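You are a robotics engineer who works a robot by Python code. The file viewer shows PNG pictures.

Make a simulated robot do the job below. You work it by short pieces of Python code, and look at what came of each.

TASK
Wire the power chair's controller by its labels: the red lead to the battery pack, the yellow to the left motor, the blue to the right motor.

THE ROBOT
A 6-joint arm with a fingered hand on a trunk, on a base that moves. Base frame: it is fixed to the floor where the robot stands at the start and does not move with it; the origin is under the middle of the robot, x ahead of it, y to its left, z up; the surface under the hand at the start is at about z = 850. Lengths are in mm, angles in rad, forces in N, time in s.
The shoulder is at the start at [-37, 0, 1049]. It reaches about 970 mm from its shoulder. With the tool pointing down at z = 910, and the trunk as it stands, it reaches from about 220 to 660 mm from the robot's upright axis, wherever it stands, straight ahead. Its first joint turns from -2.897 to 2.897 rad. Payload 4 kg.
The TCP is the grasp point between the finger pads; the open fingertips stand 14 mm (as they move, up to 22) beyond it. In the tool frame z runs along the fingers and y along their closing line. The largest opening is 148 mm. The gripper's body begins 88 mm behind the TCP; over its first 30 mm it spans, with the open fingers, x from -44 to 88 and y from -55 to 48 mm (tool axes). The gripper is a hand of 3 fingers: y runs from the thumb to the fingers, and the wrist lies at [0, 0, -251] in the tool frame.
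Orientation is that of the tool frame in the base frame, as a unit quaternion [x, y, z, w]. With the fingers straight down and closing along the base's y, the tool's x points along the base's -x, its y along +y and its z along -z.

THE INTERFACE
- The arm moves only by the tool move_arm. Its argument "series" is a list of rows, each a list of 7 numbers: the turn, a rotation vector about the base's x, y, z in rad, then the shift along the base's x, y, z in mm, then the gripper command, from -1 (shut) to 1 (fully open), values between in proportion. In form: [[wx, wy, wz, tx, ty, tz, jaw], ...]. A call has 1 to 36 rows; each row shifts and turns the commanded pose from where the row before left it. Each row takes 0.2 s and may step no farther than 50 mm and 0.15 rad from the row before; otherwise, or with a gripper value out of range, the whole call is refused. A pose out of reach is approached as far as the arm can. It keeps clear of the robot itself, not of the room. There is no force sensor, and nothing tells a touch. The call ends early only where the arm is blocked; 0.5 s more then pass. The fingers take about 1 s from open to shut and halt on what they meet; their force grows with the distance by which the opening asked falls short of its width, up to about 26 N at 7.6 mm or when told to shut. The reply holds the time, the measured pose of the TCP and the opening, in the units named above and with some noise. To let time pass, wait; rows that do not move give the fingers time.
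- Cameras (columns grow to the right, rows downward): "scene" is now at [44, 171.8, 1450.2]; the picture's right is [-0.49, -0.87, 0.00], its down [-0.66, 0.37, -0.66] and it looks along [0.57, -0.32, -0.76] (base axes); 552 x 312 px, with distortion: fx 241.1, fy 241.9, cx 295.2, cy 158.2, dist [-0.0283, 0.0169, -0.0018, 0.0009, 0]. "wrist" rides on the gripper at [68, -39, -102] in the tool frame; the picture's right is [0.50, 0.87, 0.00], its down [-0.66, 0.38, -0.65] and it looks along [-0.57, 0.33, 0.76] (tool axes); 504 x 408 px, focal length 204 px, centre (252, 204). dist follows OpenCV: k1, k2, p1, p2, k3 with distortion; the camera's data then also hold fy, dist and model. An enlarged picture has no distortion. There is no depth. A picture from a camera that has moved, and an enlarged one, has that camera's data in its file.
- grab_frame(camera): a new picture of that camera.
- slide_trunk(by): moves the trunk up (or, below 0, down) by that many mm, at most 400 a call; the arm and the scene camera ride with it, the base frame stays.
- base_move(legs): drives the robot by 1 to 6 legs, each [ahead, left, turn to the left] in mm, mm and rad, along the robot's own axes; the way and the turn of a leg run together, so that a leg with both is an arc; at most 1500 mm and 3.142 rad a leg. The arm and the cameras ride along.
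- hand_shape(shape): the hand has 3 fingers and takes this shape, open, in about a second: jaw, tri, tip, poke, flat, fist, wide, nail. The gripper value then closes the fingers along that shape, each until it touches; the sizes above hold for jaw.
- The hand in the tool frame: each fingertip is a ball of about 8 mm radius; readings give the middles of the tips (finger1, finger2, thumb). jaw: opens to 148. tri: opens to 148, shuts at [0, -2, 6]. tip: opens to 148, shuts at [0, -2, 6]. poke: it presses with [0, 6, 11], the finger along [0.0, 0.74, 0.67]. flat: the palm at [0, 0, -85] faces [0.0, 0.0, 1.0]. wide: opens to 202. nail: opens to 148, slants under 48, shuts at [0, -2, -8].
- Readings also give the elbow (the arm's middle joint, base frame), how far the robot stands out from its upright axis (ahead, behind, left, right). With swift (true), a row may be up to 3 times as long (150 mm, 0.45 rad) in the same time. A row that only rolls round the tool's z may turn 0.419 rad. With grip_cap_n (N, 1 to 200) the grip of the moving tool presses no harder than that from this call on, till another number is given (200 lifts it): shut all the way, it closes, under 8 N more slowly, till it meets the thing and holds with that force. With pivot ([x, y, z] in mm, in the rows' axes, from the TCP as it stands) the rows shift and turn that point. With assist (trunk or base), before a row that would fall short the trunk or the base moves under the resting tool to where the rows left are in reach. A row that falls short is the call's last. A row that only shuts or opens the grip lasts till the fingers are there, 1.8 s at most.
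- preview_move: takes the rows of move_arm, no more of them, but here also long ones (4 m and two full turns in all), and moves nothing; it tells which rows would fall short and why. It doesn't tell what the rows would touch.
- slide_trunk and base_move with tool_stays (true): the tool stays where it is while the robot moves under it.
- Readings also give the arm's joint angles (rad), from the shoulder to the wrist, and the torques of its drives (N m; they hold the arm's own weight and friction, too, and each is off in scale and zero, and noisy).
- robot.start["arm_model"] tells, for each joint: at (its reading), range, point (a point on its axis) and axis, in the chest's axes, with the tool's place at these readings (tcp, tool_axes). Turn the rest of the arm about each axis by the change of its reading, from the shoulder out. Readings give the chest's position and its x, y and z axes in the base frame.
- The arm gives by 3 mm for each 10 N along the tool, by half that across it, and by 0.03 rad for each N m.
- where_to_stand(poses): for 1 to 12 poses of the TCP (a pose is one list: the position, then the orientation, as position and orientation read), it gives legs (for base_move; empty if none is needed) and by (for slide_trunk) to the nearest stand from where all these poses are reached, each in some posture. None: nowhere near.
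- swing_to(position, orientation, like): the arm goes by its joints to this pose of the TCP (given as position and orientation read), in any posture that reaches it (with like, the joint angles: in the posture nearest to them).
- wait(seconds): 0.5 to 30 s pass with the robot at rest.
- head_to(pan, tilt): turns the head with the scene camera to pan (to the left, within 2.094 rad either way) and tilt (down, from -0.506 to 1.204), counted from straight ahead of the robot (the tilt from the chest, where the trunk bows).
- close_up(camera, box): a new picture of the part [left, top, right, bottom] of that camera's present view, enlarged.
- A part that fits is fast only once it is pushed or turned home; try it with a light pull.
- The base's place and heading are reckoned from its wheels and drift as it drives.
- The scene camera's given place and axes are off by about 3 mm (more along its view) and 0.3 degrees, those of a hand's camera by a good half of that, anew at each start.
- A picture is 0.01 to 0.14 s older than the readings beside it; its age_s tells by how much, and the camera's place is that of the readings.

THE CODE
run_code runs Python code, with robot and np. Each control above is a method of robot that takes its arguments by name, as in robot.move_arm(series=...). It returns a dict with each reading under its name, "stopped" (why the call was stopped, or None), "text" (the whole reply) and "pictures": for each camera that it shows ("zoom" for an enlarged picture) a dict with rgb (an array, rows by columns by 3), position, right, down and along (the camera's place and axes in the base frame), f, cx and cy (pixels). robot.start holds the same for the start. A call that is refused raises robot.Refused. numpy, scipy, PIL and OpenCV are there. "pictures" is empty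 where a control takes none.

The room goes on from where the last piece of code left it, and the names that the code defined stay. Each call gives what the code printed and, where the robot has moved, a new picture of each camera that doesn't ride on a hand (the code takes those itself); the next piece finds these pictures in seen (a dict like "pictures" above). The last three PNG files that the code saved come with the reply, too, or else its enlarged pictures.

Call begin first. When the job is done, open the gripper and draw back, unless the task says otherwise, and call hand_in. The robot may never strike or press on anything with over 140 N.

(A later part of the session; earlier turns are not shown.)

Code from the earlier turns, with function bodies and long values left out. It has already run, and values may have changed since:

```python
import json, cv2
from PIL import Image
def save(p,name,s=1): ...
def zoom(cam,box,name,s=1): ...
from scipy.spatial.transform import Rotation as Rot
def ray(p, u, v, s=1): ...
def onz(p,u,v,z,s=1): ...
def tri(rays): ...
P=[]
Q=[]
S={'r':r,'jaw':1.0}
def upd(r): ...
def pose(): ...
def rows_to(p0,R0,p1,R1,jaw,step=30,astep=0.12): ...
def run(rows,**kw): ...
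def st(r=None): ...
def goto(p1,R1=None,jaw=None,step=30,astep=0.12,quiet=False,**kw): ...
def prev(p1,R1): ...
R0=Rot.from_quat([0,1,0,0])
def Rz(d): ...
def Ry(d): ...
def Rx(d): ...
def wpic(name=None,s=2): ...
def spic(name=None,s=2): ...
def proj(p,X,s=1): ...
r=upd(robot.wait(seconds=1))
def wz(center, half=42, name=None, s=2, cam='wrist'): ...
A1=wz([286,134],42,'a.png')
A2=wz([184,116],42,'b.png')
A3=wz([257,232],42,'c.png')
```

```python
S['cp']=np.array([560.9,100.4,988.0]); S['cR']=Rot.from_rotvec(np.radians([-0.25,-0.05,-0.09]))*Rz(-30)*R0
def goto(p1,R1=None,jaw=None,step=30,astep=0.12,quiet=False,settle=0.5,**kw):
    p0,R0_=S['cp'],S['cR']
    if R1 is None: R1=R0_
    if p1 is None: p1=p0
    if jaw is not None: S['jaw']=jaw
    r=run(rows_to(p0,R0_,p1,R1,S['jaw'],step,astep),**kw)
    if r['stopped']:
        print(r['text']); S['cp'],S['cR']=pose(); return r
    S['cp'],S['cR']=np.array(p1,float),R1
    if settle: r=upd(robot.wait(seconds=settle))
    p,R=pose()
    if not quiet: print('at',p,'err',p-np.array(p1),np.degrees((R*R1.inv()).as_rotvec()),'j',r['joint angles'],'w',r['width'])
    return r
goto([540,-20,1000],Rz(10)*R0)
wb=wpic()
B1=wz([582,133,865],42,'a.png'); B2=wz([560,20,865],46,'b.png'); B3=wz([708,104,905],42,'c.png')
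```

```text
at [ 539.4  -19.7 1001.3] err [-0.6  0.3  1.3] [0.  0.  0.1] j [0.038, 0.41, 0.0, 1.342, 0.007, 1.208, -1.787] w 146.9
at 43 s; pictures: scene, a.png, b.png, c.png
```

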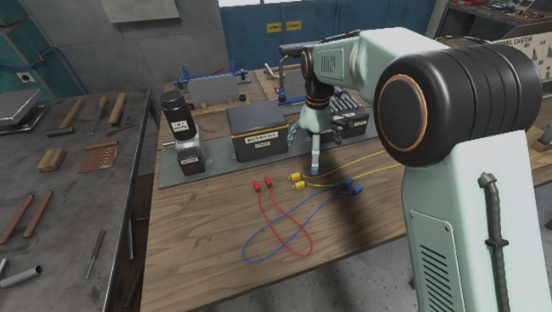

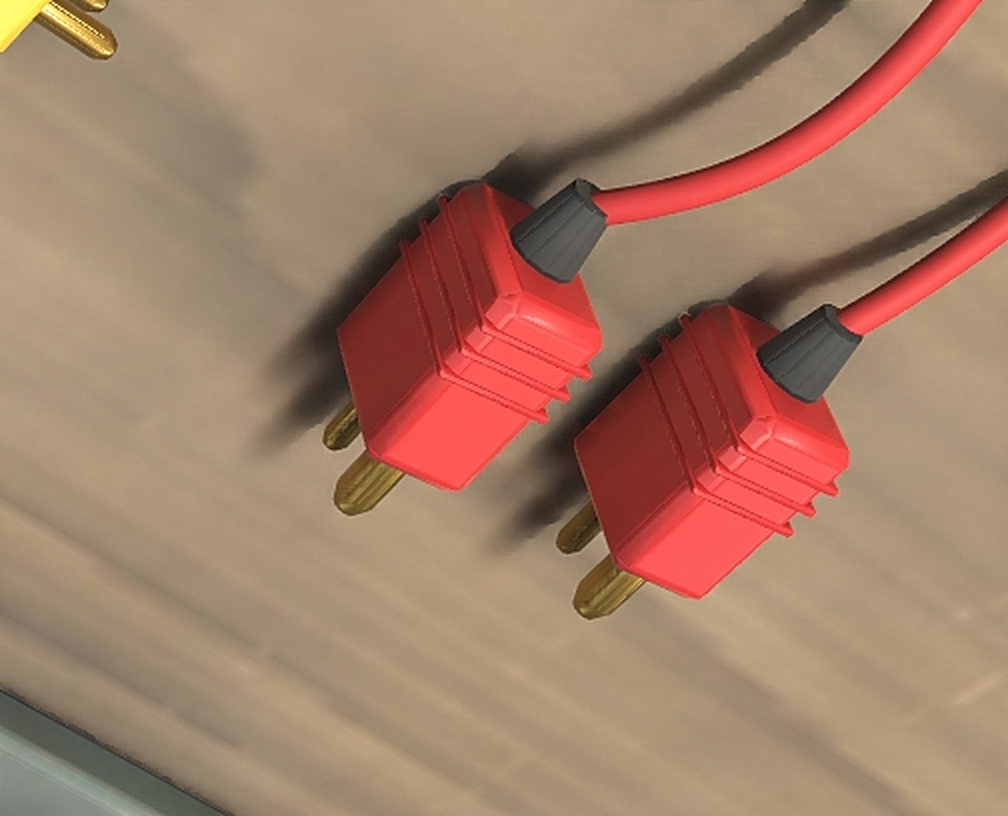

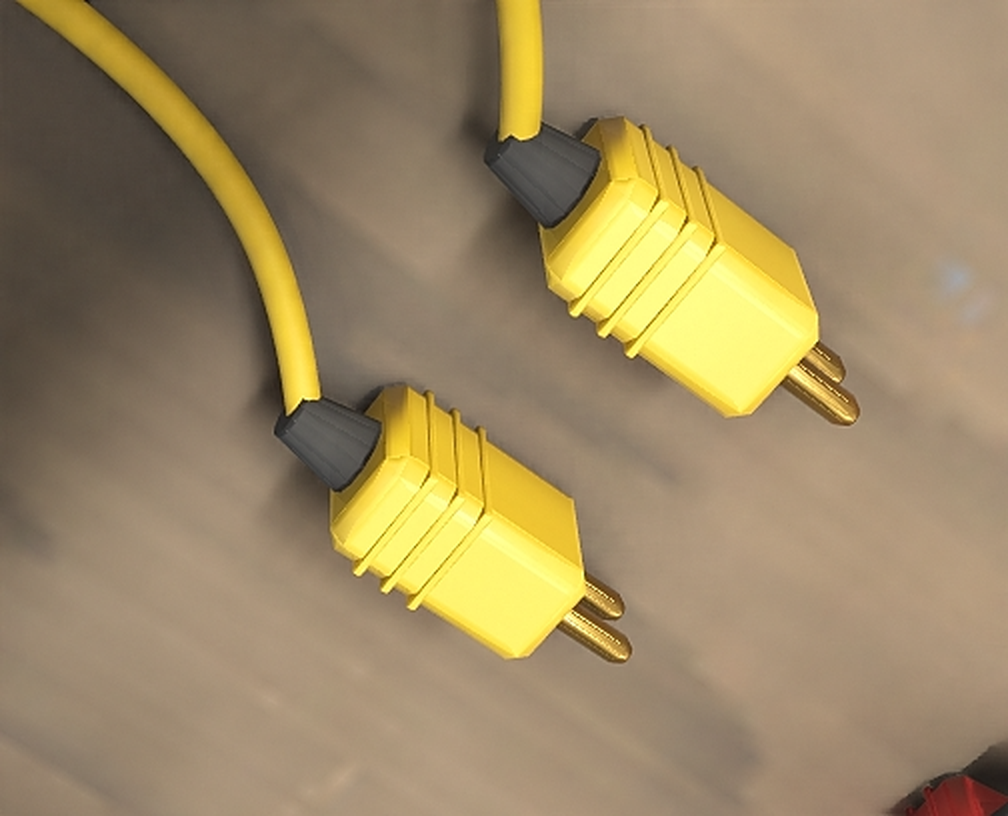

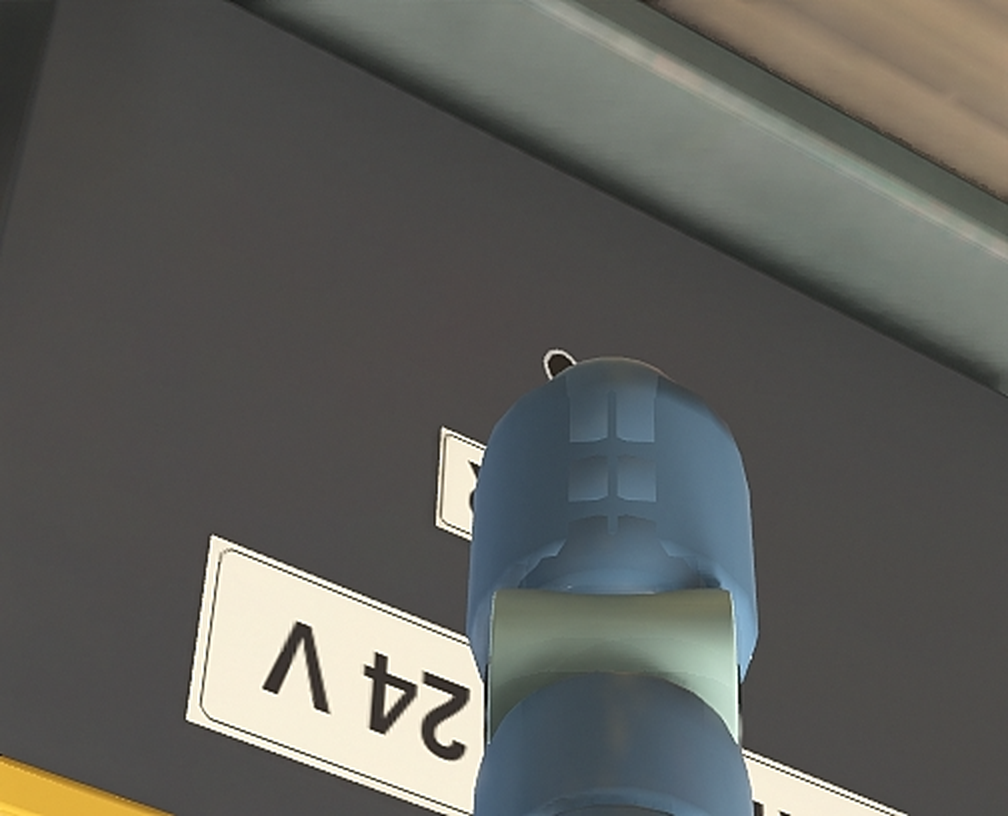

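```python
def ray(p,u,v,s=2):
    u=u/s; v=v/s
    if p.get('dist') is not None:
        K=np.array([[p['f'],0,p['cx']],[0,p.get('fy',p['f']),p['cy']],[0,0,1.]])
        x,y=cv2.undistortPoints(np.array([[[u,v]]],float),K,np.array(p['dist'],float))[0,0]
    else:
        x=(u-p['cx'])/p['f']; y=(v-p['cy'])/p.get('fy',p['f'])
    d=np.array(p['along'])+x*np.array(p['right'])+y*np.array(p['down'])
    return np.array(p['position'],float),d/np.linalg.norm(d)
def onz(p,u,v,z,s=2):
    o,d=ray(p,u,v,s); return o+d*(z-o[2])/d[2]
def proj(p,X,s=1):
    X=np.atleast_2d(X)-np.array(p['position'])
    x=X@np.array(p['right']);y=X@np.array(p['down']);z=X@np.array(p['along'])
    x=x/z;y=y/z
    if p.get('dist') is not None:
        k1,k2,p1,p2,k3=p['dist']; r2=x*x+y*y; f=1+k1*r2+k2*r2*r2+k3*r2**3
        x,y=x*f+2*p1*x*y+p2*(r2+2*x*x),y*f+p1*(r2+2*y*y)+2*p2*x*y
    return np.stack([p['f']*x+p['cx'],p.get('fy',p['f'])*y+p['cy']],-1)*s
def T(*a):
    x,e=tri([ray(p,u,v) for p,u,v in a]); return x,np.array(e)
for nm,a in [('r2 thick tip',[(A1,326,727),(B1,343,512)]),('r2 cone',[(A1,245,178),(B1,592,195)]),('r1 tip',[(A1,732,657),(B1,583,615)]),('r1 cone',[(A1,703,84),(B1,843,322)]),
 ('r2 rib3 L',[(A1,202,500),(B1,440,376)]),('r2 rib3 R',[(A1,381,465),(B1,547,418)]),('r2 rib1 L',[(A1,187,415),(B1,482,332)]),('r2 rib1 R',[(A1,371,378),(B1,590,374)]),
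 ('yn up',[(A2,720,172),(B2,857,420)]),('yn lo',[(A2,742,137),(B2,842,378)]),('yf up',[(A2,816,640),(B2,630,658)]),('yf lo',[(A2,833,600),(B2,622,613)]),
 ('yf rib3 far',[(A2,523,763),(B2,410,607)]),('yf rib3 near',[(A2,478,600),(B2,490,516)]),('yf rib3 near bottom',[(A2,540,514),(B2,484,428)]),
 ('yf cone',[(A2,280,655),(B2,287,415)]),
 ('bat small',[(A3,456,402),(B3,561,366)])]:
    print(nm,*T(*a))
```

```text
r2 thick tip [603.12 122.68 873.81] [0.17 0.17]
r2 cone [553.1  112.88 865.77] [0.55 0.55]
r1 tip [594.98 161.37 874.35] [0.25 0.25]
r1 cone [544.88 151.71 866.91] [0.55 0.55]
r2 rib3 L [576.98 109.41 880.04] [0.11 0.11]
r2 rib3 R [573.63 125.35 879.3 ] [0.41 0.41]
r2 rib1 L [569.19 107.85 880.13] [0.05 0.05]
r2 rib1 R [565.85 123.88 879.08] [0.41 0.41]
yn up [534.63  50.33 869.12] [0.7 0.7]
yn lo [534.47  50.24 858.57] [0.59 0.59]
yf up [574.27  53.03 869.25] [0.43 0.43]
yf lo [574.44  52.95 858.79] [0.59 0.59]
yf rib3 far [584.08  25.05 874.41] [0.44 0.44]
yf rib3 near [568.78  24.19 874.22] [0.34 0.34]
yf rib3 near bottom [568.8   24.37 852.35] [0.47 0.47]
yf cone [577.85   0.86 864.9 ] [0.32 0.32]
bat small [691.6  101.61 907.41] [0.06 0.06]
at 43 s; pictures: none, as the robot has not moved
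```

```python
from scipy.optimize import least_squares
from scipy import ndimage as ndi
def rectify(p,c,yaw,half=(16,10),ppm=16):
    a=np.radians(yaw); ey=np.array([-np.sin(a),np.cos(a),0]); ez=np.array([0,0,1.])
    us=np.arange(-half[0]*ppm,half[0]*ppm+1)/ppm; vs=np.arange(-half[1]*ppm,half[1]*ppm+1)/ppm
    U,V=np.meshgrid(us,vs)
    X=c+(-U[...,None])*ey+(-V[...,None])*ez
    uv=proj(p,X.reshape(-1,3)).reshape(U.shape+(2,))-0.5
    im=cv2.remap(p['rgb'],uv[...,0].astype('f4'),uv[...,1].astype('f4'),cv2.INTER_CUBIC)
    return im,X
def find_rings(p,c,yaw,radii,sp,half=(18,12),ppm=12):
    # radii (left,right) of the ring mid-line, sp spacing; returns pixel positions (s=1) of the centres
    im,X=rectify(p,c,yaw,half,ppm); g=im.astype('f4').mean(2)
    g=g-cv2.GaussianBlur(g,(0,0),ppm*0.8)
    n=int((sp/2+max(radii)+1.2)*ppm); m=int((max(radii)+1.2)*ppm)
    xx,yy=np.meshgrid(np.arange(-n,n+1)/ppm,np.arange(-m,m+1)/ppm)
    t=sum(np.exp(-((np.hypot(xx-s,yy)-r_)/0.3)**2) for s,r_ in zip((-sp/2,sp/2),radii)).astype('f4')
    res=cv2.matchTemplate(g,t,cv2.TM_CCOEFF_NORMED); _,sc,_,loc=cv2.minMaxLoc(res)
    out=[];rad=[]
    for s,r_ in zip((-sp/2,sp/2),radii):
        cc=np.array([loc[0]+n+s*ppm,loc[1]+m],float); rr=r_*ppm
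        for it in range(3):
            pts=[]
            for a in np.linspace(0,2*np.pi,48,endpoint=False):
                ds=np.linspace(rr-0.8*ppm,rr+0.8*ppm,33)
                v=ndi.map_coordinates(g,[cc[1]+ds*np.sin(a),cc[0]+ds*np.cos(a)],order=1)
                w=np.clip(v-0.5*(v.max()+np.median(v)),0,None)
                if w.sum()>0: d=(w*ds).sum()/w.sum(); pts.append(cc+d*np.array([np.cos(a),np.sin(a)]))
            pts=np.array(pts)
            f=least_squares(lambda q:np.hypot(*(pts-q[:2]).T)-q[2],[*cc,rr],loss='soft_l1',f_scale=0.5)
            cc=f.x[:2];rr=f.x[2]
        P3=np.array([ndi.map_coordinates(X[...,k],[[cc[1]],[cc[0]]],order=1)[0] for k in range(3)])
        out.append(proj(p,P3)[0]);rad.append(rr/ppm)
        cv2.circle(im,tuple(int(round(v)) for v in cc),2,(255,0,0),-1)
    return np.array(out),rad,sc,im
def onplane(p,u,v,c,n,s=2):
    o,d=ray(p,u,v,s); n=np.array(n,float); return o+d*((np.array(c)-o)@n)/(d@n)
h1=onplane(A3,456,402,[691.6,0,0],[1,0,0]);h2=onplane(A3,562,401,[691.2,0,0],[1,0,0]);print(h1,h2)
print(onplane(A3,429,402,[691.6,0,0],[1,0,0]),onplane(A3,483,402,[691.6,0,0],[1,0,0]),onplane(A3,527,402,[691.2,0,0],[1,0,0]),onplane(A3,598,402,[691.2,0,0],[1,0,0]))
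cb=(h1+h2)/2
print(find_rings(A3,cb,2,(4.0,3.0),12)[:3])
# finger geometry in tool frame from the earlier picture
cam={'position':np.array([68,-39,-102.]),'right':np.array([.5,.866,0]),'down':np.array([-.655,.378,-.654]),'along':np.array([-.567,.326,.757]),'f':203.5,'cx':252,'cy':204}
for nm,u,v in [('distal',421,346),('mid',290,372),('tipend',483,350),('distal open',194,250),('mid open',165,355)]:
    print(nm,onplane(cam,u,v,[9 if 'tip' not in nm else 0,0,0],[1,0,0]))
CAL=[A3]
for p_,R_ in [([550,0,1000],Rz(-20)*R0),([540,180,1010],Rz(-70)*R0),([540,170,1030],Ry(-25)*Rz(-110)*R0),([560,110,1000],Ry(-45)*Rz(-150)*R0)]:
    goto(p_,R_); CAL.append(wz(cb,42))
ims=[]
for p in CAL:
    o=find_rings(p,cb,2,(4.0,3.0),12); print(o[:3]); ims.append(o[3])
Image.fromarray(np.vstack([np.hstack(ims[:3]),np.hstack(ims[2:5])])).save('a.png')
wpic('b.png')
```

```text
[691.6  101.61 907.49] [691.2  113.5  907.62]
[691.6   98.57 907.51] [691.6  104.64 907.47] [691.2  109.57 907.79] [691.2  117.53 907.74]
(array([[280.91, 200.29],
       [227.72, 201.41]]), [np.float64(3.8169108351147707), np.float64(2.8143263018178133)], 0.665713906288147)
distal [  9.   -29.48 -13.2 ]
mid [  9.   -51.44 -39.72]
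tipend [ 0.   -8.03 13.75]
distal open [  9.   -79.86 -16.01]
mid open [  9.   -68.2  -46.68]
at [ 549.1   -1.8 1001.2] err [-0.9 -1.8  1.2] [-0.13 -0.09  0.3 ] j [-0.002, 0.438, 0.0, 1.295, -0.005, 1.227, -1.223] w 146.9
at [ 540.4  180.7 1011.1] err [0.4 0.7 1.1] [ 0.09 -0.07  0.11] j [-0.326, 0.496, 0.0, 1.18, -0.058, 1.295, -0.014] w 146.9
at [ 539.1  170.1 1032.8] err [-0.9  0.1  2.8] [0.   0.21 0.08] j [-0.379, 0.216, 0.0, 1.655, -0.326, 0.717, 0.915] w 146.9
at [ 560.4  108.3 1001.1] err [ 0.4 -1.7  1.1] [-0.23  0.14 -0.13] j [-0.274, 0.161, 0.0, 1.998, -1.401, 0.229, 2.602] w 146.9
(array([[280.91, 200.29],
       [227.72, 201.41]]), [np.float64(3.8169108351147707), np.float64(2.8143263018178133)], 0.665713906288147)
(array([[271.83, 206.24],
       [225.08, 201.66]]), [np.float64(3.8183933418194056), np.float64(2.8141974768095195)], 0.7032138705253601)
(array([[274.04, 192.9 ],
       [236.56, 213.62]]), [np.float64(3.7941790752206583), np.float64(2.7898096354458386)], 0.6326269507408142)
(array([[258.52, 179.82],
       [244.7 , 221.02]]), [np.float64(3.820508621211666), np.float64(2.812358581920081)], 0.6977022886276245)
(array([[244.36, 173.1 ],
       [272.6 , 228.99]]), [np.float64(3.7964852037847625), np.float64(2.7993433455176064)], 0.635016143321991)
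at 52 s; pictures: scene, a.png, b.png
```

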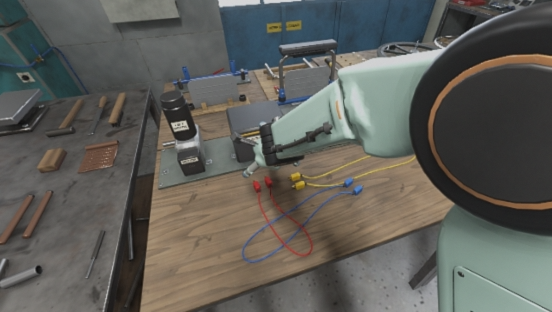

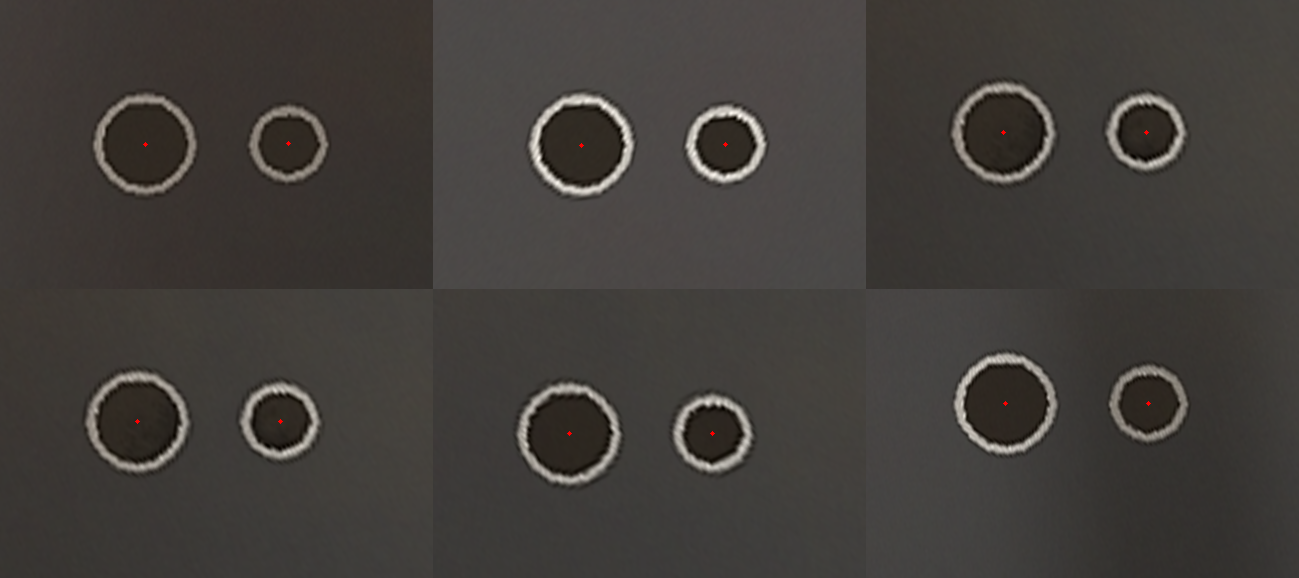

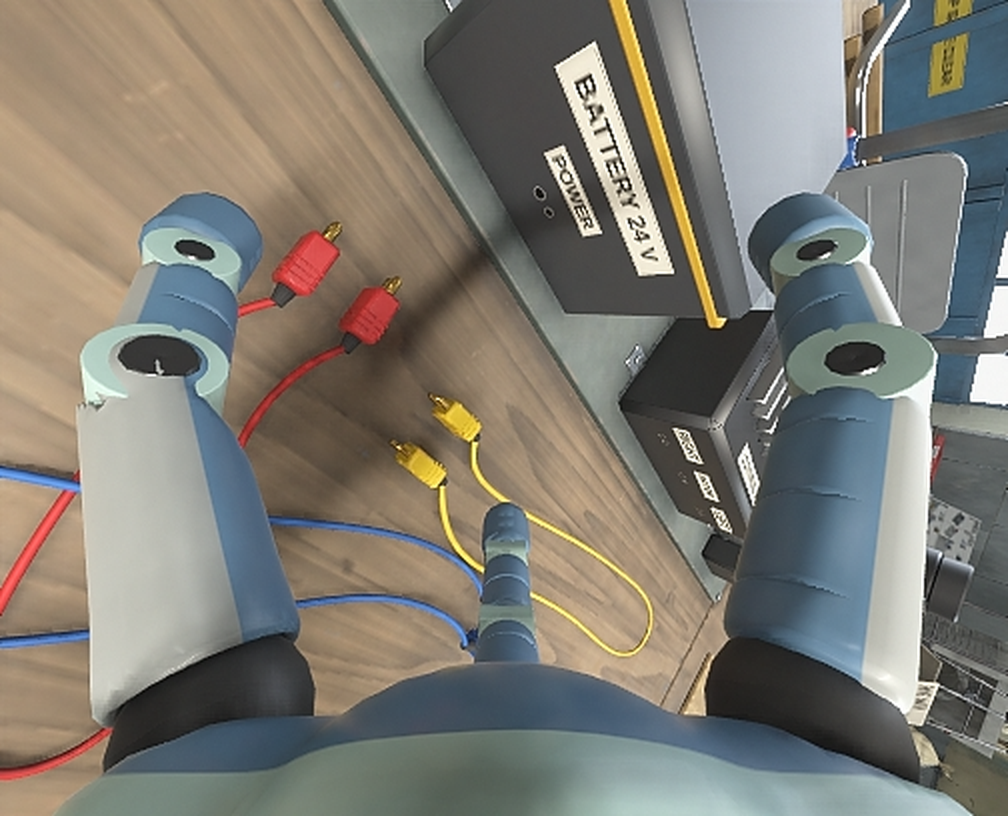

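```python
goto([540,110,1050],Ry(-30)*Rz(-150)*R0)
def resync():
    S['cp'],S['cR']=pose()
r=upd(robot.slide_trunk(by=-100,tool_stays=True)); print(r['text']); resync()
```

```text
at [ 540.3  108.7 1050.8] err [ 0.3 -1.3  0.8] [0.08 0.13 0.02] j [-0.264, 0.113, 0.0, 1.77, -0.305, 0.597, 1.504] w 146.9
time_s: 56.0
position: [540.2, 108.9, 1051.0]
orientation: [0.934, 0.25, 0.248, 0.068]
width: 146.9
shape: jaw
fingertips: [[71.1, 40.4, 6.9], [-71.0, 41.2, 5.6], [-0.5, -82.0, 6.4]]
joint angles: [-0.288, 0.002, 0.0, 1.587, -0.257, 0.853, 1.435]
joint torques: [-1.02, -9.48, -0.2, -4.28, -0.11, -0.51, 0.04]
elbow: [84.6, 12.6, 1309.5]
trunk travel left (down, up): [-100.0, 217.0]
robot x, y, heading: [-0.5, 3.1, 0.002]
stands out: [625.0, 318.0, 355.0, 260.0]
chest position: [-63.1, 0.9, 958.7]
chest axes: [[0.9767, 0.0, -0.2147], [0.0, 1.0, 0.0], [0.2147, 0.0, 0.9767]]
head pan, tilt: [-0.3, 0.75]
at 56 s; pictures: scene
```

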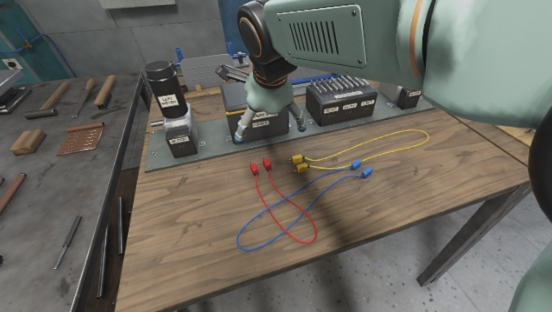

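```python
r=upd(robot.slide_trunk(by=-90,tool_stays=True)); print(r['text']); resync()
def RH(th,yaw=0,roll=0): return Rz(yaw)*Rx(roll)*Ry(-th)*Rz(-150)*R0
for p_,R_ in [([580,110,990],RH(55)),([600,70,960],RH(55,-10)),([600,140,960],RH(50,25)),([560,110,1000],Ry(-45)*Rz(-60)*R0),([590,110,970],Ry(-35)*Rz(-10)*R0)]:
    goto(p_,R_); CAL.append(wz(cb,42))
ims=[];OBS=[]
for p in CAL:
    o=find_rings(p,cb,2,(3.8,2.8),12); print(o[1:3]); ims.append(o[3]); OBS.append(o[0])
Image.fromarray(np.vstack([np.hstack(ims[4:7]),np.hstack(ims[7:10])])).save('a.png')
def corr(p,x):
    M=np.stack([p['right'],p['down'],p['along']],1)
    q=dict(p); q['position']=np.array(p['position'])+M@x[:3]
    M2=M@Rot.from_rotvec(x[3:6]).as_matrix()
    q['right'],q['down'],q['along']=M2.T
    if len(x)>6: q['f']=p['f']*(1+x[6])
    return q
def res(x):
    out=[]
    for p,o in zip(CAL,OBS):
        if o is None: continue
        out+=list((proj(corr(p,x[:7]),x[7:].reshape(2,3))-o).ravel())
    return np.array(out+list(x[:3]/3)+list(x[3:6]/0.006)+[x[6]/0.003])
f=least_squares(res,np.r_[np.zeros(7),h2,h1],loss='soft_l1',x_scale=[1,1,1,.003,.003,.003,.003]+[1]*6)
print(f.x[:3],np.degrees(f.x[3:6]),f.x[6]*100,f.x[7:]); print(f.fun[:-7].reshape(-1,4))
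```

```text
time_s: 57.9
position: [540.1, 108.8, 1051.0]
orientation: [0.933, 0.249, 0.249, 0.067]
width: 146.9
shape: jaw
fingertips: [[71.1, 40.4, 6.9], [-71.0, 41.2, 5.6], [-0.5, -82.0, 6.4]]
joint angles: [-0.333, -0.075, 0.0, 1.384, -0.257, 1.107, 1.408]
joint torques: [-1.24, -8.62, -0.23, -4.34, -0.13, -0.51, 0.06]
elbow: [88.8, 2.9, 1220.9]
trunk travel left (down, up): [-10.0, 307.0]
robot x, y, heading: [-0.5, 3.1, 0.002]
stands out: [625.0, 309.0, 355.0, 260.0]
chest position: [-42.5, 0.8, 867.1]
chest axes: [[0.97, 0.0, -0.2432], [0.0, 1.0, 0.0], [0.2432, 0.0, 0.97]]
head pan, tilt: [-0.3, 0.75]
at [580.6 109.9 991.3] err [ 0.6 -0.1  1.3] [-0.   -0.16 -0.05] j [-0.344, -0.154, 0.0, 1.876, -0.967, 0.391, 2.103] w 146.9
at [601.6  71.  959.6] err [ 1.6  1.  -0.4] [ 0.11 -0.01  0.57] j [-0.297, -0.075, 0.0, 1.866, -1.176, 0.449, 2.402] w 146.9
at [599.6 138.2 961. ] err [-0.4 -1.8  1. ] [ 0.05 -0.09  0.11] j [-0.159, -0.049, 0.0, 1.768, 0.531, 0.38, 0.332] w 146.9
at [ 561.   109.8 1000. ] err [ 1.  -0.2  0. ] [-0.01  0.16  0.15] j [-0.346, -0.154, 0.0, 1.747, -0.531, 0.613, 0.105] w 146.9
at [592.  110.2 970.2] err [2.  0.2 0.2] [-0.24  0.08 -0.06] j [-0.291, 0.012, 0.0, 1.538, -0.316, 0.785, -0.976] w 146.9
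([np.float64(3.816911499160025), np.float64(2.814327080973783)], 0.8529803156852722)
([np.float64(3.8183935998134966), np.float64(2.8141964616746127)], 0.852760910987854)
([np.float64(3.7941817939032636), np.float64(2.789809952482035)], 0.8428173065185547)
([np.float64(3.8205086099405428), np.float64(2.8123587591748826)], 0.8513714671134949)
([np.float64(3.7964867605265655), np.float64(2.799343863577597)], 0.8425687551498413)
([np.float64(3.8270510148792525), np.float64(2.8246271087609407)], 0.8402037620544434)
([np.float64(3.800004259601059), np.float64(2.803971898694117)], 0.8381708264350891)
([np.float64(3.7927257387443887), np.float64(2.7998055355918825)], 0.848965585231781)
([np.float64(3.830371893400103), np.float64(2.8274618106080016)], 0.8452830910682678)
([np.float64(3.845724406961663), np.float64(2.834858372001691)], 0.8328759670257568)
[-0.5   2.74  0.78] [0.48 0.04 0.3 ] 0.19957650430734883 [692.52 112.75 906.82 692.92 100.73 906.8 ]
[[-0.92  0.04 -1.35  0.1 ]
 [ 0.09 -0.52 -0.09 -0.58]
 [ 0.87 -0.8   0.53 -0.4 ]
 [ 1.19  0.64  1.21  0.82]
 [-5.87  0.33 -5.78  0.19]
 [ 4.05 -4.68  4.07 -4.39]
 [ 0.3  -0.28 -0.11 -0.33]
 [-0.79  1.73 -0.65  1.9 ]
 [-3.53 -0.   -3.32  0.07]
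 [ 2.74  0.52  3.04  0.58]]
at 69 s; pictures: scene, a.png
```

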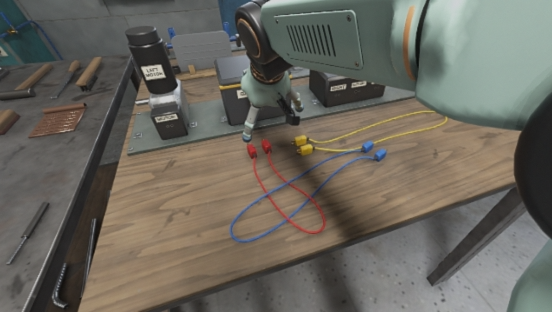

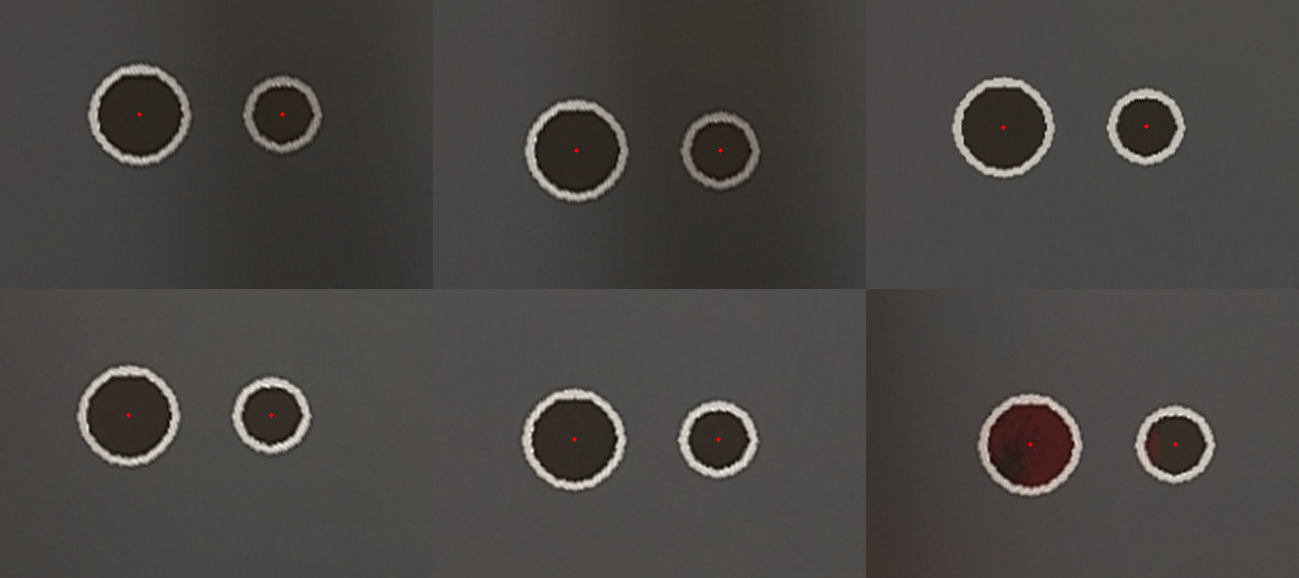

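```python
XC=f.x[:7].copy()
def C(p): 
    if p.get('corrected'): return p
    q=corr(p,XC); q['corrected']=True; return q
def T(*a):
    x,e=tri([ray(C(p),u,v) for p,u,v in a]); return x,np.array(e)
for nm,a in [('r2 thick tip',[(A1,326,727),(B1,343,512)]),('r2 cone',[(A1,245,178),(B1,592,195)]),('r1 tip',[(A1,732,657),(B1,583,615)]),('r1 cone',[(A1,703,84),(B1,843,322)]),
 ('r2 rib3 L',[(A1,202,500),(B1,440,376)]),('r2 rib3 R',[(A1,381,465),(B1,547,418)]),('r2 rib1 L',[(A1,187,415),(B1,482,332)]),('r2 rib1 R',[(A1,371,378),(B1,590,374)]),
 ('yn up',[(A2,720,172),(B2,857,420)]),('yn lo',[(A2,742,137),(B2,842,378)]),('yf up',[(A2,816,640),(B2,630,658)]),('yf lo',[(A2,833,600),(B2,622,613)]),
 ('yf rib3 far',[(A2,523,763),(B2,410,607)]),('yf rib3 near',[(A2,478,600),(B2,490,516)]),('yf rib3 near bottom',[(A2,540,514),(B2,484,428)]),
 ('yf cone',[(A2,280,655),(B2,287,415)])]:
    print(nm,*T(*a))
# plug frame: origin at centre of front face, x along pins, y along pin pair (thick pin +y), z thin way
RED=dict(L=30,W=26,T=16,ch=2,sp=12,pr=(3.0,2.0),pl=12,cl=10,ribs=(-16,-20,-24))
YEL=dict(L=28,W=22,T=15,ch=2,sp=10.5,pr=(2.0,2.0),pl=12,cl=10,ribs=(-16,-20,-24))
def plug_lines(m):
    L,W,T_,c=m['L'],m['W']/2,m['T']/2,m['ch']; ls=[]
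    ring=lambda x,w,t,c:np.array([[x,w-c,t],[x,w,t-c],[x,w,-t+c],[x,w-c,-t],[x,-w+c,-t],[x,-w,-t+c],[x,-w,t-c],[x,-w+c,t],[x,w-c,t]])
    a,b=ring(-c,W,T_,c),ring(-L+c,W,T_,c); ls+=[a,b,ring(0,W-c,T_-c,0),ring(-L,W-c,T_-c,0)]
    ls+=[np.array([a[i],b[i]]) for i in range(8)]
    for x in m['ribs']: ls.append(ring(x,W,T_,0))
    return ls
def overlay(p,m,pos,R,name=None,s=2,extra=(),body=True):
    p=C(p) if 'dist' not in p else p
    im=np.array(Image.fromarray(p['rgb']).resize((p['rgb'].shape[1]*s,p['rgb'].shape[0]*s),Image.LANCZOS))
    def pl(uv,col): cv2.polylines(im,[np.round((uv-0.5)*16).astype('i4')],False,col,1,cv2.LINE_AA,4)
    if body:
        for l in plug_lines(m): pl(proj(p,R.apply(l)+pos,s),(0,255,255))
    for y,r_ in zip((m['sp']/2,-m['sp']/2),m['pr']):
        pts=[[x,y+rr*np.cos(a),rr*np.sin(a)] for x,rr in [(0,r_)]+[(m['pl']-r_+r_*np.sin(b),r_*np.cos(b)) for b in np.linspace(0,np.pi/2,6)] for a in np.linspace(0,6.28,24)]
        uv=proj(p,R.apply(pts)+pos,s); h=cv2.convexHull(uv.astype('f4'))[:,0]; pl(np.vstack([h,h[:1]]),(0,255,0))
    for x,rr in ((-m['L'],4.5),(-m['L']-m['cl'],3)):
        if body: pl(proj(p,R.apply([[x,rr*np.cos(a),rr*np.sin(a)] for a in np.linspace(0,6.29,24)])+pos,s),(255,255,255))
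    for X in extra:
        u=proj(p,X,s)[0]; cv2.drawMarker(im,(int(u[0]),int(u[1])),(255,0,255),cv2.MARKER_CROSS,10,1)
    if name: Image.fromarray(im).save(name)
    return im
t=T((A1,326,727),(B1,343,512))[0]; Rr=Rz(11.5)*Rx(90); pos=t-Rr.apply([12,6,0]); print(pos)
overlay(A1,RED,pos,Rr,'a.png');overlay(B1,RED,pos,Rr,'b.png')
t=(T((A2,816,640),(B2,630,658))[0]+T((A2,833,600),(B2,622,613))[0])/2; Rr=Rz(93.5)*Rx(90); pos=t-Rr.apply([12,0,0]); print(pos)
overlay(A2,YEL,pos,Rr,'c.png');
```

```text
r2 thick tip [604.06 122.58 873.86] [0.32 0.32]
r2 cone [554.04 113.01 866.23] [0.61 0.61]
r1 tip [596.25 161.39 874.16] [0.45 0.45]
r1 cone [546.08 151.95 867.12] [0.63 0.63]
r2 rib3 L [577.93 109.39 880.4 ] [0.2 0.2]
r2 rib3 R [574.69 125.34 879.58] [0.52 0.52]
r2 rib1 L [570.15 107.86 880.56] [0.13 0.13]
r2 rib1 R [566.91 123.9  879.44] [0.51 0.51]
yn up [535.32  50.65 870.01] [0.7 0.7]
yn lo [535.1   50.59 859.4 ] [0.59 0.59]
yf up [574.87  53.2  869.79] [0.46 0.46]
yf lo [574.99  53.15 859.27] [0.61 0.61]
yf rib3 far [584.56  25.3  874.9 ] [0.44 0.44]
yf rib3 near [569.3   24.5  874.84] [0.33 0.33]
yf rib3 near bottom [569.21  24.7  852.85] [0.47 0.47]
yf cone [578.23   1.24 865.36] [0.29 0.29]
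[592.3  120.19 867.86]
[575.66  41.2  864.53]
at 69 s; pictures: a.png, b.png, c.png
```

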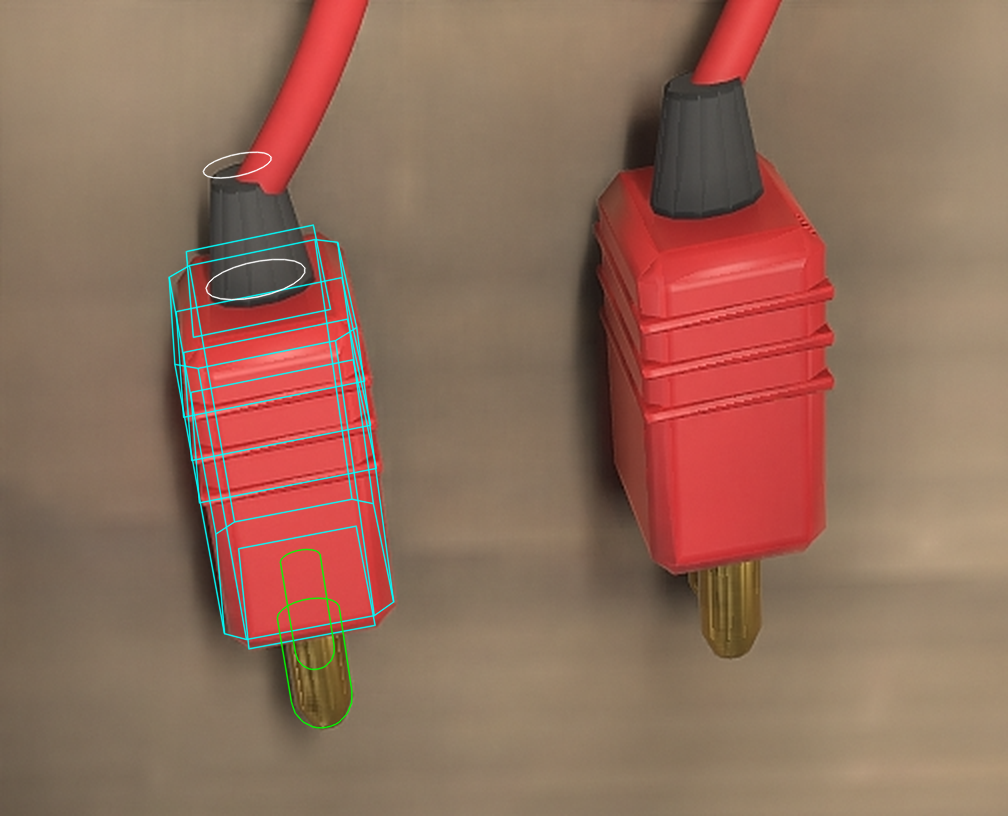

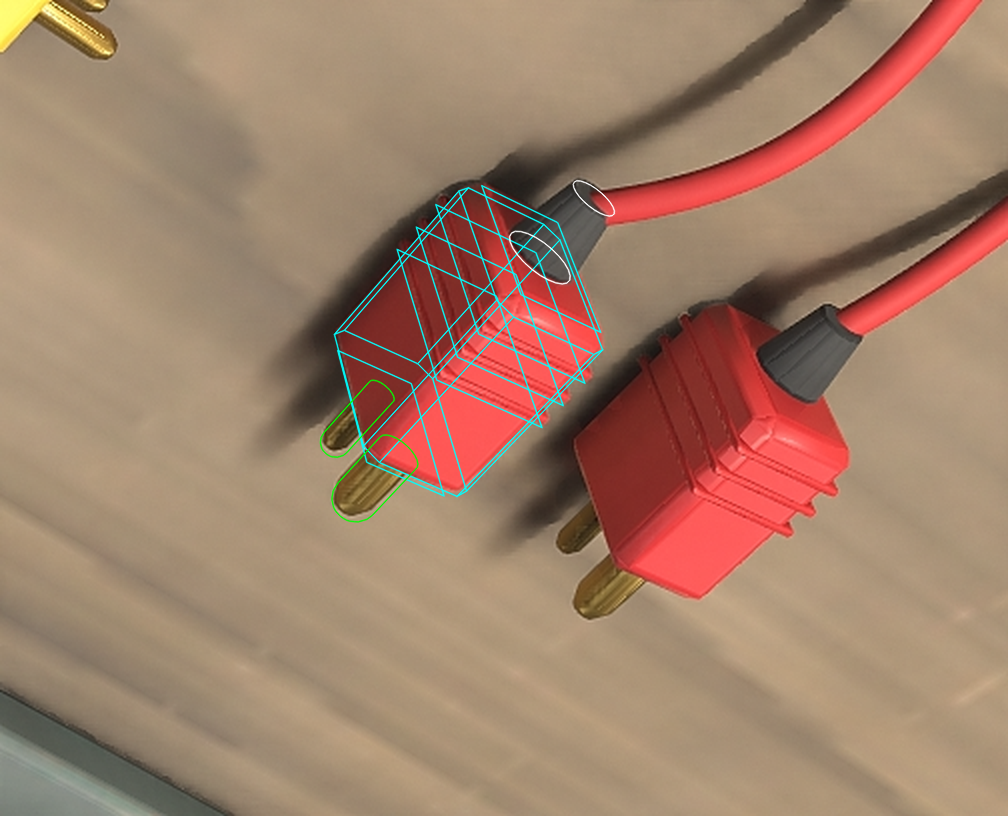

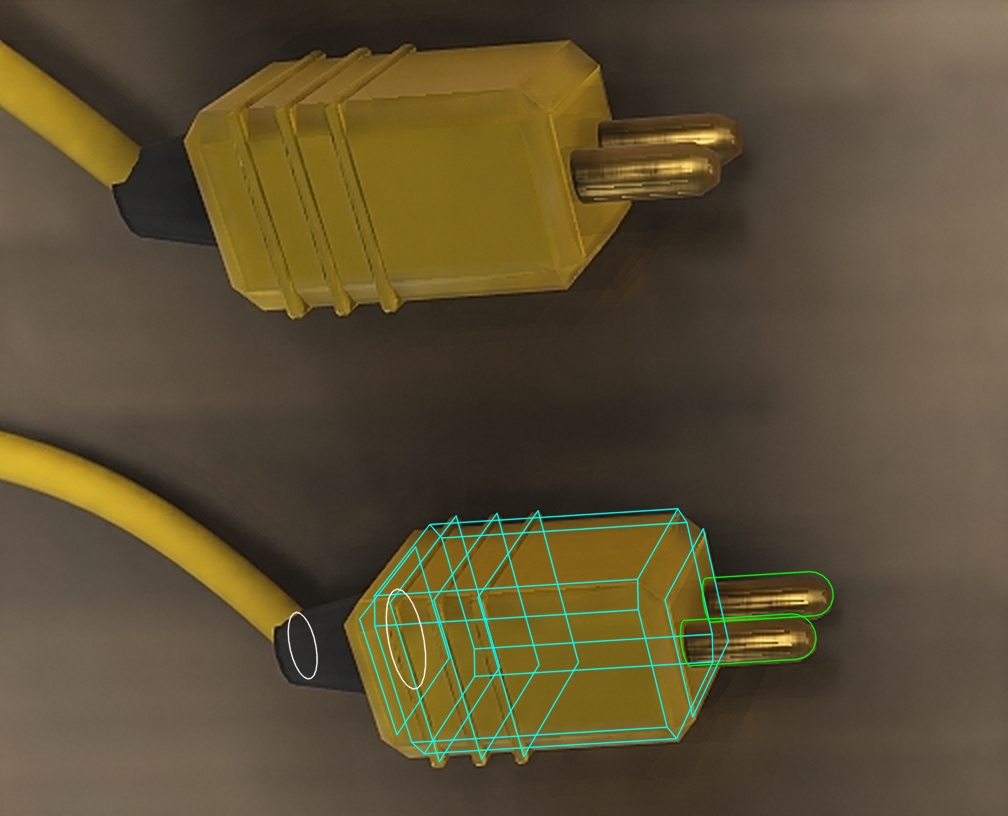

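```python
YEL['L']=30
ZT=854.0
F2=np.array([-71,41,6.])
def push_pose(head,side,tilt=5):
    # side=+1: push toward the plug's left
    return Rz(head)*Rx(side*tilt)*Rz(-30-90*side)*R0
def fgoto(X,R,F=F2,**kw): return goto(np.array(X,float)-R.apply(F),R,**kw)
head=10.7; c1=np.array([569.0,156.3,ZT]); e=Rz(head).apply([0,1,0]); Z=np.array([0,0,1.])
Rp=push_pose(head,1)
goto([560,160,1010],Ry(-15)*Rz(-50)*R0)
fgoto(c1-19.5*e+Z*130,Rp)
fgoto(c1-19.5*e+Z*50,Rp)
p=wz(c1+Z*25,60); w=wpic('b.png')
overlay(p,RED,c1+Z*13+Rz(head).apply([15.7,0,0]),Rz(head)*Rx(90),'a.png',extra=[pose()[0]+pose()[1].apply(F2),c1-19.5*e+Z*24]);
```

```text
at [ 561.1  159.9 1008.3] err [ 1.1 -0.1 -1.7] [ 0.2  -0.21  0.52] j [-0.38, 0.204, 0.0, 1.045, -0.182, 1.415, -0.34] w 146.9
at [558.5 216.7 997. ] err [ 0.95 -0.18 -0.12] [ 0.16 -0.16  0.39] j [-0.398, 0.586, 0.0, 0.387, -0.009, 1.92, 0.714] w 146.9
at [559.2 218.1 917.3] err [1.65 1.22 0.18] [ 0.16 -0.16  0.3 ] j [-0.384, 0.442, 0.0, 0.894, -0.003, 1.559, 0.703] w 146.9
at 75 s; pictures: scene, b.png, a.png
```

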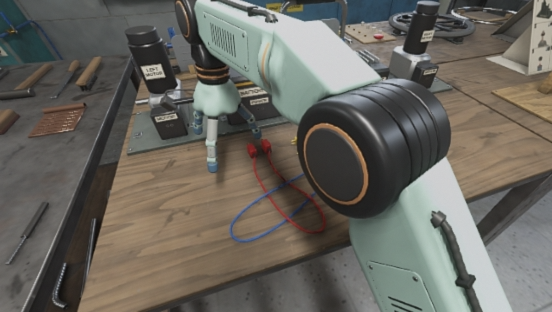

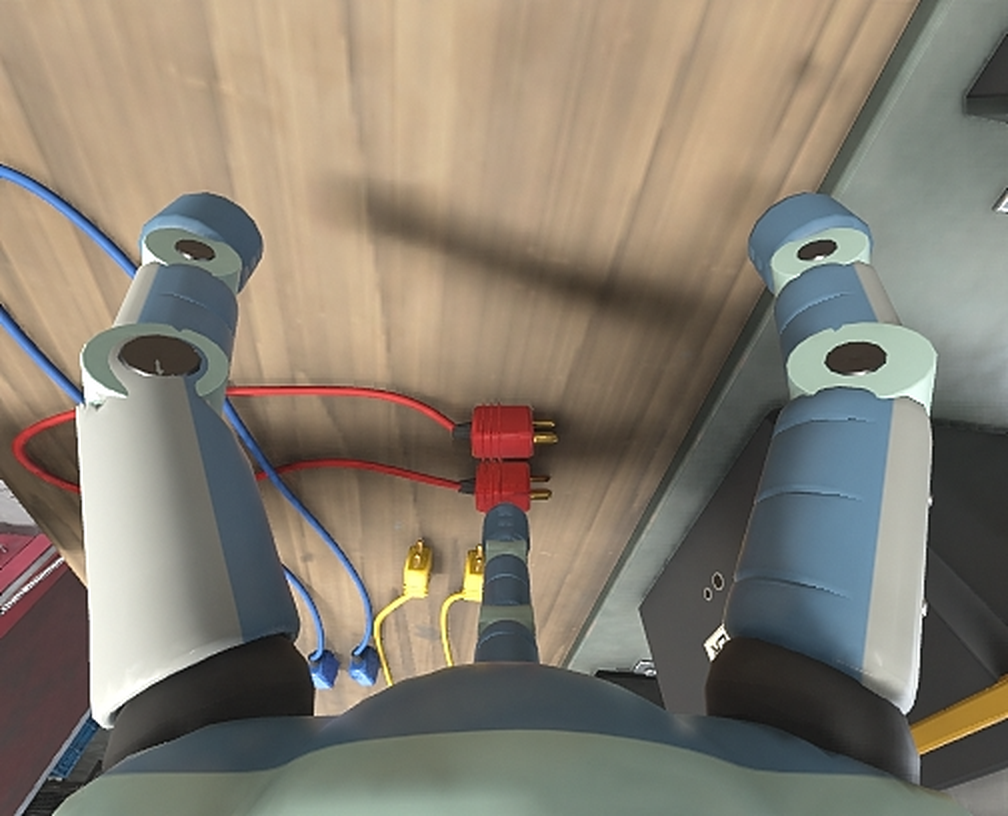

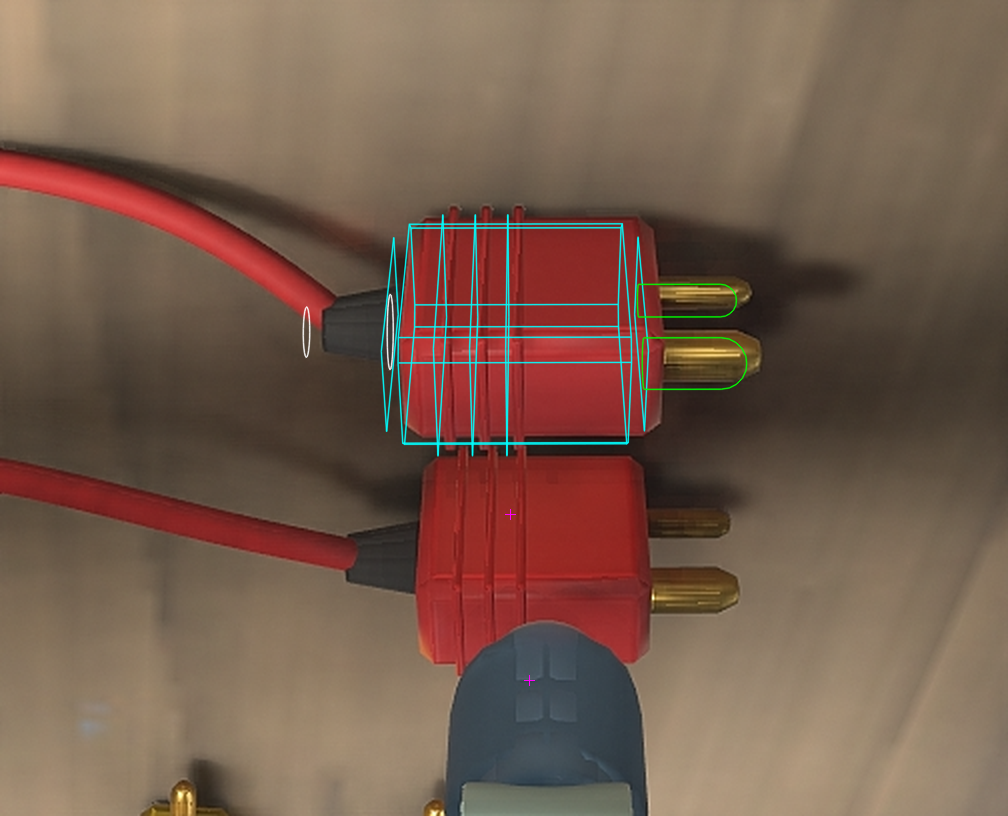

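```python
for q in CAL+[p]:
    P_,R_=q['tcp']; print(R_.inv().apply(q['position']-P_),np.round(R_.inv().apply(q['along']),4)*100,np.round(R_.inv().apply(q['right']),4)*100)
X=pose()[0]+pose()[1].apply(F2)
print(proj(p,X,2),proj(C(p),X,2))
print(S['r']['fingertips'])
print({k:v for k,v in p.items() if k not in('rgb','tcp')})
```

```text
[  66.02  -39.07 -101.92] [-56.8   32.69  75.52] [49.91 86.66  0.02]
[  66.96  -37.07 -102.29] [-56.7   32.6   75.65] [50.08 86.55  0.23]
[  65.32  -38.9  -101.69] [-56.56  32.65  75.73] [50.01 86.59 -0.  ]
[  67.94  -39.29 -100.82] [-56.59  32.7   75.7 ] [49.84 86.69 -0.19]
[  69.3   -38.61 -102.65] [-56.52  32.56  75.8 ] [50.01 86.6   0.09]
[  67.27  -39.73 -101.85] [-56.71  32.59  75.65] [49.86 86.69  0.04]
[  68.91  -37.47 -102.22] [-56.68  32.81  75.56] [49.85 86.69 -0.26]
[  70.12  -39.31 -100.23] [-56.64  32.94  75.54] [50.19 86.48 -0.09]
[  68.39  -37.43 -103.05] [-56.79  32.77  75.51] [49.94 86.64 -0.04]
[  66.89  -39.62 -103.1 ] [-56.53  32.59  75.78] [49.97 86.62  0.01]
[  68.25  -37.52 -102.35] [-56.66  32.57  75.68] [50.   86.6   0.15]
[[524.19 687.29]] [[529.96 680.13]]
[[71.1, 40.4, 6.9], [-71.0, 41.2, 5.6], [-0.5, -82.0, 6.4]]
{'position': array([ 547.4,  285.5, 1026.2]), 'right': array([0.98, 0.19, 0.  ]), 'down': array([ 0.15, -0.8 ,  0.58]), 'along': array([ 0.11, -0.57, -0.81]), 'f': 854.7, 'cx': 268.8, 'cy': 113.7, 'age_s': 0.043}
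at 75 s; pictures: none, as the robot has not moved
```

```python
cmds=[([560.9,100.4,988.0],Rz(-30)*R0),([550,0,1000],Rz(-20)*R0),([540,180,1010],Rz(-70)*R0),([540,170,1030],Ry(-25)*Rz(-110)*R0),([560,110,1000],Ry(-45)*Rz(-150)*R0),([580,110,990],RH(55)),([600,70,960],RH(55,-10)),([600,140,960],RH(50,25)),([560,110,1000],Ry(-45)*Rz(-60)*R0),([590,110,970],Ry(-35)*Rz(-10)*R0),(S['cp'],S['cR'])]
Mc=np.array([[.5,.866,0],[-.6552,.3782,-.654],[-.5665,.3266,.7566]]).T
Rc=Rot.from_matrix(Mc); pc=np.array([67.9,-39.2,-102.])
def tool_from_cam(q):
    R=Rot.from_matrix(np.stack([q['right'],q['down'],q['along']],1))*Rc.inv()
    return np.array(q['position'])-R.apply(pc),R
for q,(P_,R_) in zip(CAL+[p],cmds):
    a,b=tool_from_cam(q); print(a-P_,np.degrees((b*R_.inv()).as_rotvec()),'| tcp',q['tcp'][0]-P_)
for i in range(4):
    q=wpic(); print(q['position'],q['along']*100,q['age_s'])
```

```text
[ 1.6  -0.1   0.67] [-0.23 -0.05  0.15] | tcp [-0.3  0.8  0.6]
[ 0.74 -0.25  1.5 ] [-0.26 -0.12  0.37] | tcp [-0.9 -1.8  1.2]
[ 1.5  -1.52  0.7 ] [ 0.14 -0.02  0.12] | tcp [0.4 0.7 1.1]
[-0.39  0.24  1.68] [0.09 0.11 0.02] | tcp [-0.9  0.1  2.8]
[ 1.17 -1.28  2.54] [-0.15  0.12 -0.03] | tcp [ 0.4 -1.7  1.1]
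[0.18 0.11 0.46] [ 0.07 -0.14 -0.09] | tcp [ 0.6 -0.1  1.3]
[ 2.16 -0.3   1.26] [ 0.08 -0.11  0.4 ] | tcp [ 1.6  1.  -0.4]
[1.53 0.1  1.51] [-0.11 -0.17  0.11] | tcp [-0.4 -1.8  1. ]
[1.19 1.01 1.93] [-0.02  0.03  0.1 ] | tcp [ 1.  -0.2  0. ]
[ 2.07 -0.47  1.41] [-0.26  0.18 -0.09] | tcp [2.  0.2 0.2]
[3.22 1.   0.45] [ 0.17 -0.07  0.32] | tcp [1.65 1.22 0.18]
[ 547.4  285.5 1026.2] [ 11.27 -57.24 -81.22] 0.043
[ 547.4  285.5 1026.2] [ 11.27 -57.24 -81.22] 0.043
[ 547.4  285.5 1026.2] [ 11.27 -57.24 -81.22] 0.043
[ 547.4  285.5 1026.2] [ 11.27 -57.24 -81.22] 0.043
at 75 s; pictures: none, as the robot has not moved
```

```python
def withpose(q,P_,R_):
    q=dict(q); q['position']=np.array(P_)+R_.apply(pc); M=(R_*Rc).as_matrix(); q['right'],q['down'],q['along']=M.T; return q
def fitcal(views,obs,lab):
    def res(x):
        out=[]
        for p_,o in zip(views,obs):
            out+=list((proj(corr(p_,x[:7]),x[7:].reshape(2,3))-o).ravel())
        return np.array(out+list(x[:3]/1.0)+list(x[3:6]/0.002)+[x[6]/0.001])
    f=least_squares(res,np.r_[np.zeros(7),h2,h1],x_scale=[1,1,1,.003,.003,.003,.003]+[1]*6)
    print(lab,f.x[:3],np.degrees(f.x[3:6]),round(f.x[6]*100,2),f.x[7:],'rms',np.sqrt(np.mean(f.fun[:-7]**2)))
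    return f
fitcal(CAL,OBS,'cam')
fitcal([withpose(q,c[0],tool_from_cam(q)[1]) for q,c in zip(CAL,cmds)],OBS,'cmd pos')
fitcal([withpose(q,c[0],c[1]) for q,c in zip(CAL,cmds)],OBS,'cmd')
fitcal([withpose(q,*q['tcp']) for q,c in zip(CAL,cmds)],OBS,'tcp')
fitcal([withpose(q,(q['tcp'][0]+tool_from_cam(q)[0])/2,tool_from_cam(q)[1]) for q,c in zip(CAL,cmds)],OBS,'avg');
```

```text
cam [0.01 1.61 1.15] [ 0.25 -0.07  0.16] 0.0 [692.49 112.77 906.81 692.94 100.75 906.78] rms 2.2313245599188547
cmd pos [0.6  1.11 1.13] [ 0.19 -0.24  0.34] 0.07 [692.31 112.72 904.57 692.71 100.65 904.51] rms 1.4730685883316879
cmd [ 0.48  0.25 -0.01] [ 0.04 -0.17  0.19] 0.19 [692.59 112.94 904.46 692.98 100.83 904.41] rms 2.2706737565042583
tcp [1.27 0.36 4.32] [ 0.13 -0.39  0.1 ] -0.49 [692.08 112.51 905.06 692.55 100.54 904.99] rms 3.9781595304124484
avg [0.44 0.88 2.72] [ 0.16 -0.2   0.16] -0.23 [692.36 112.57 905.94 692.81 100.58 905.89] rms 1.8215283582247366
at 75 s; pictures: none, as the robot has not moved
```

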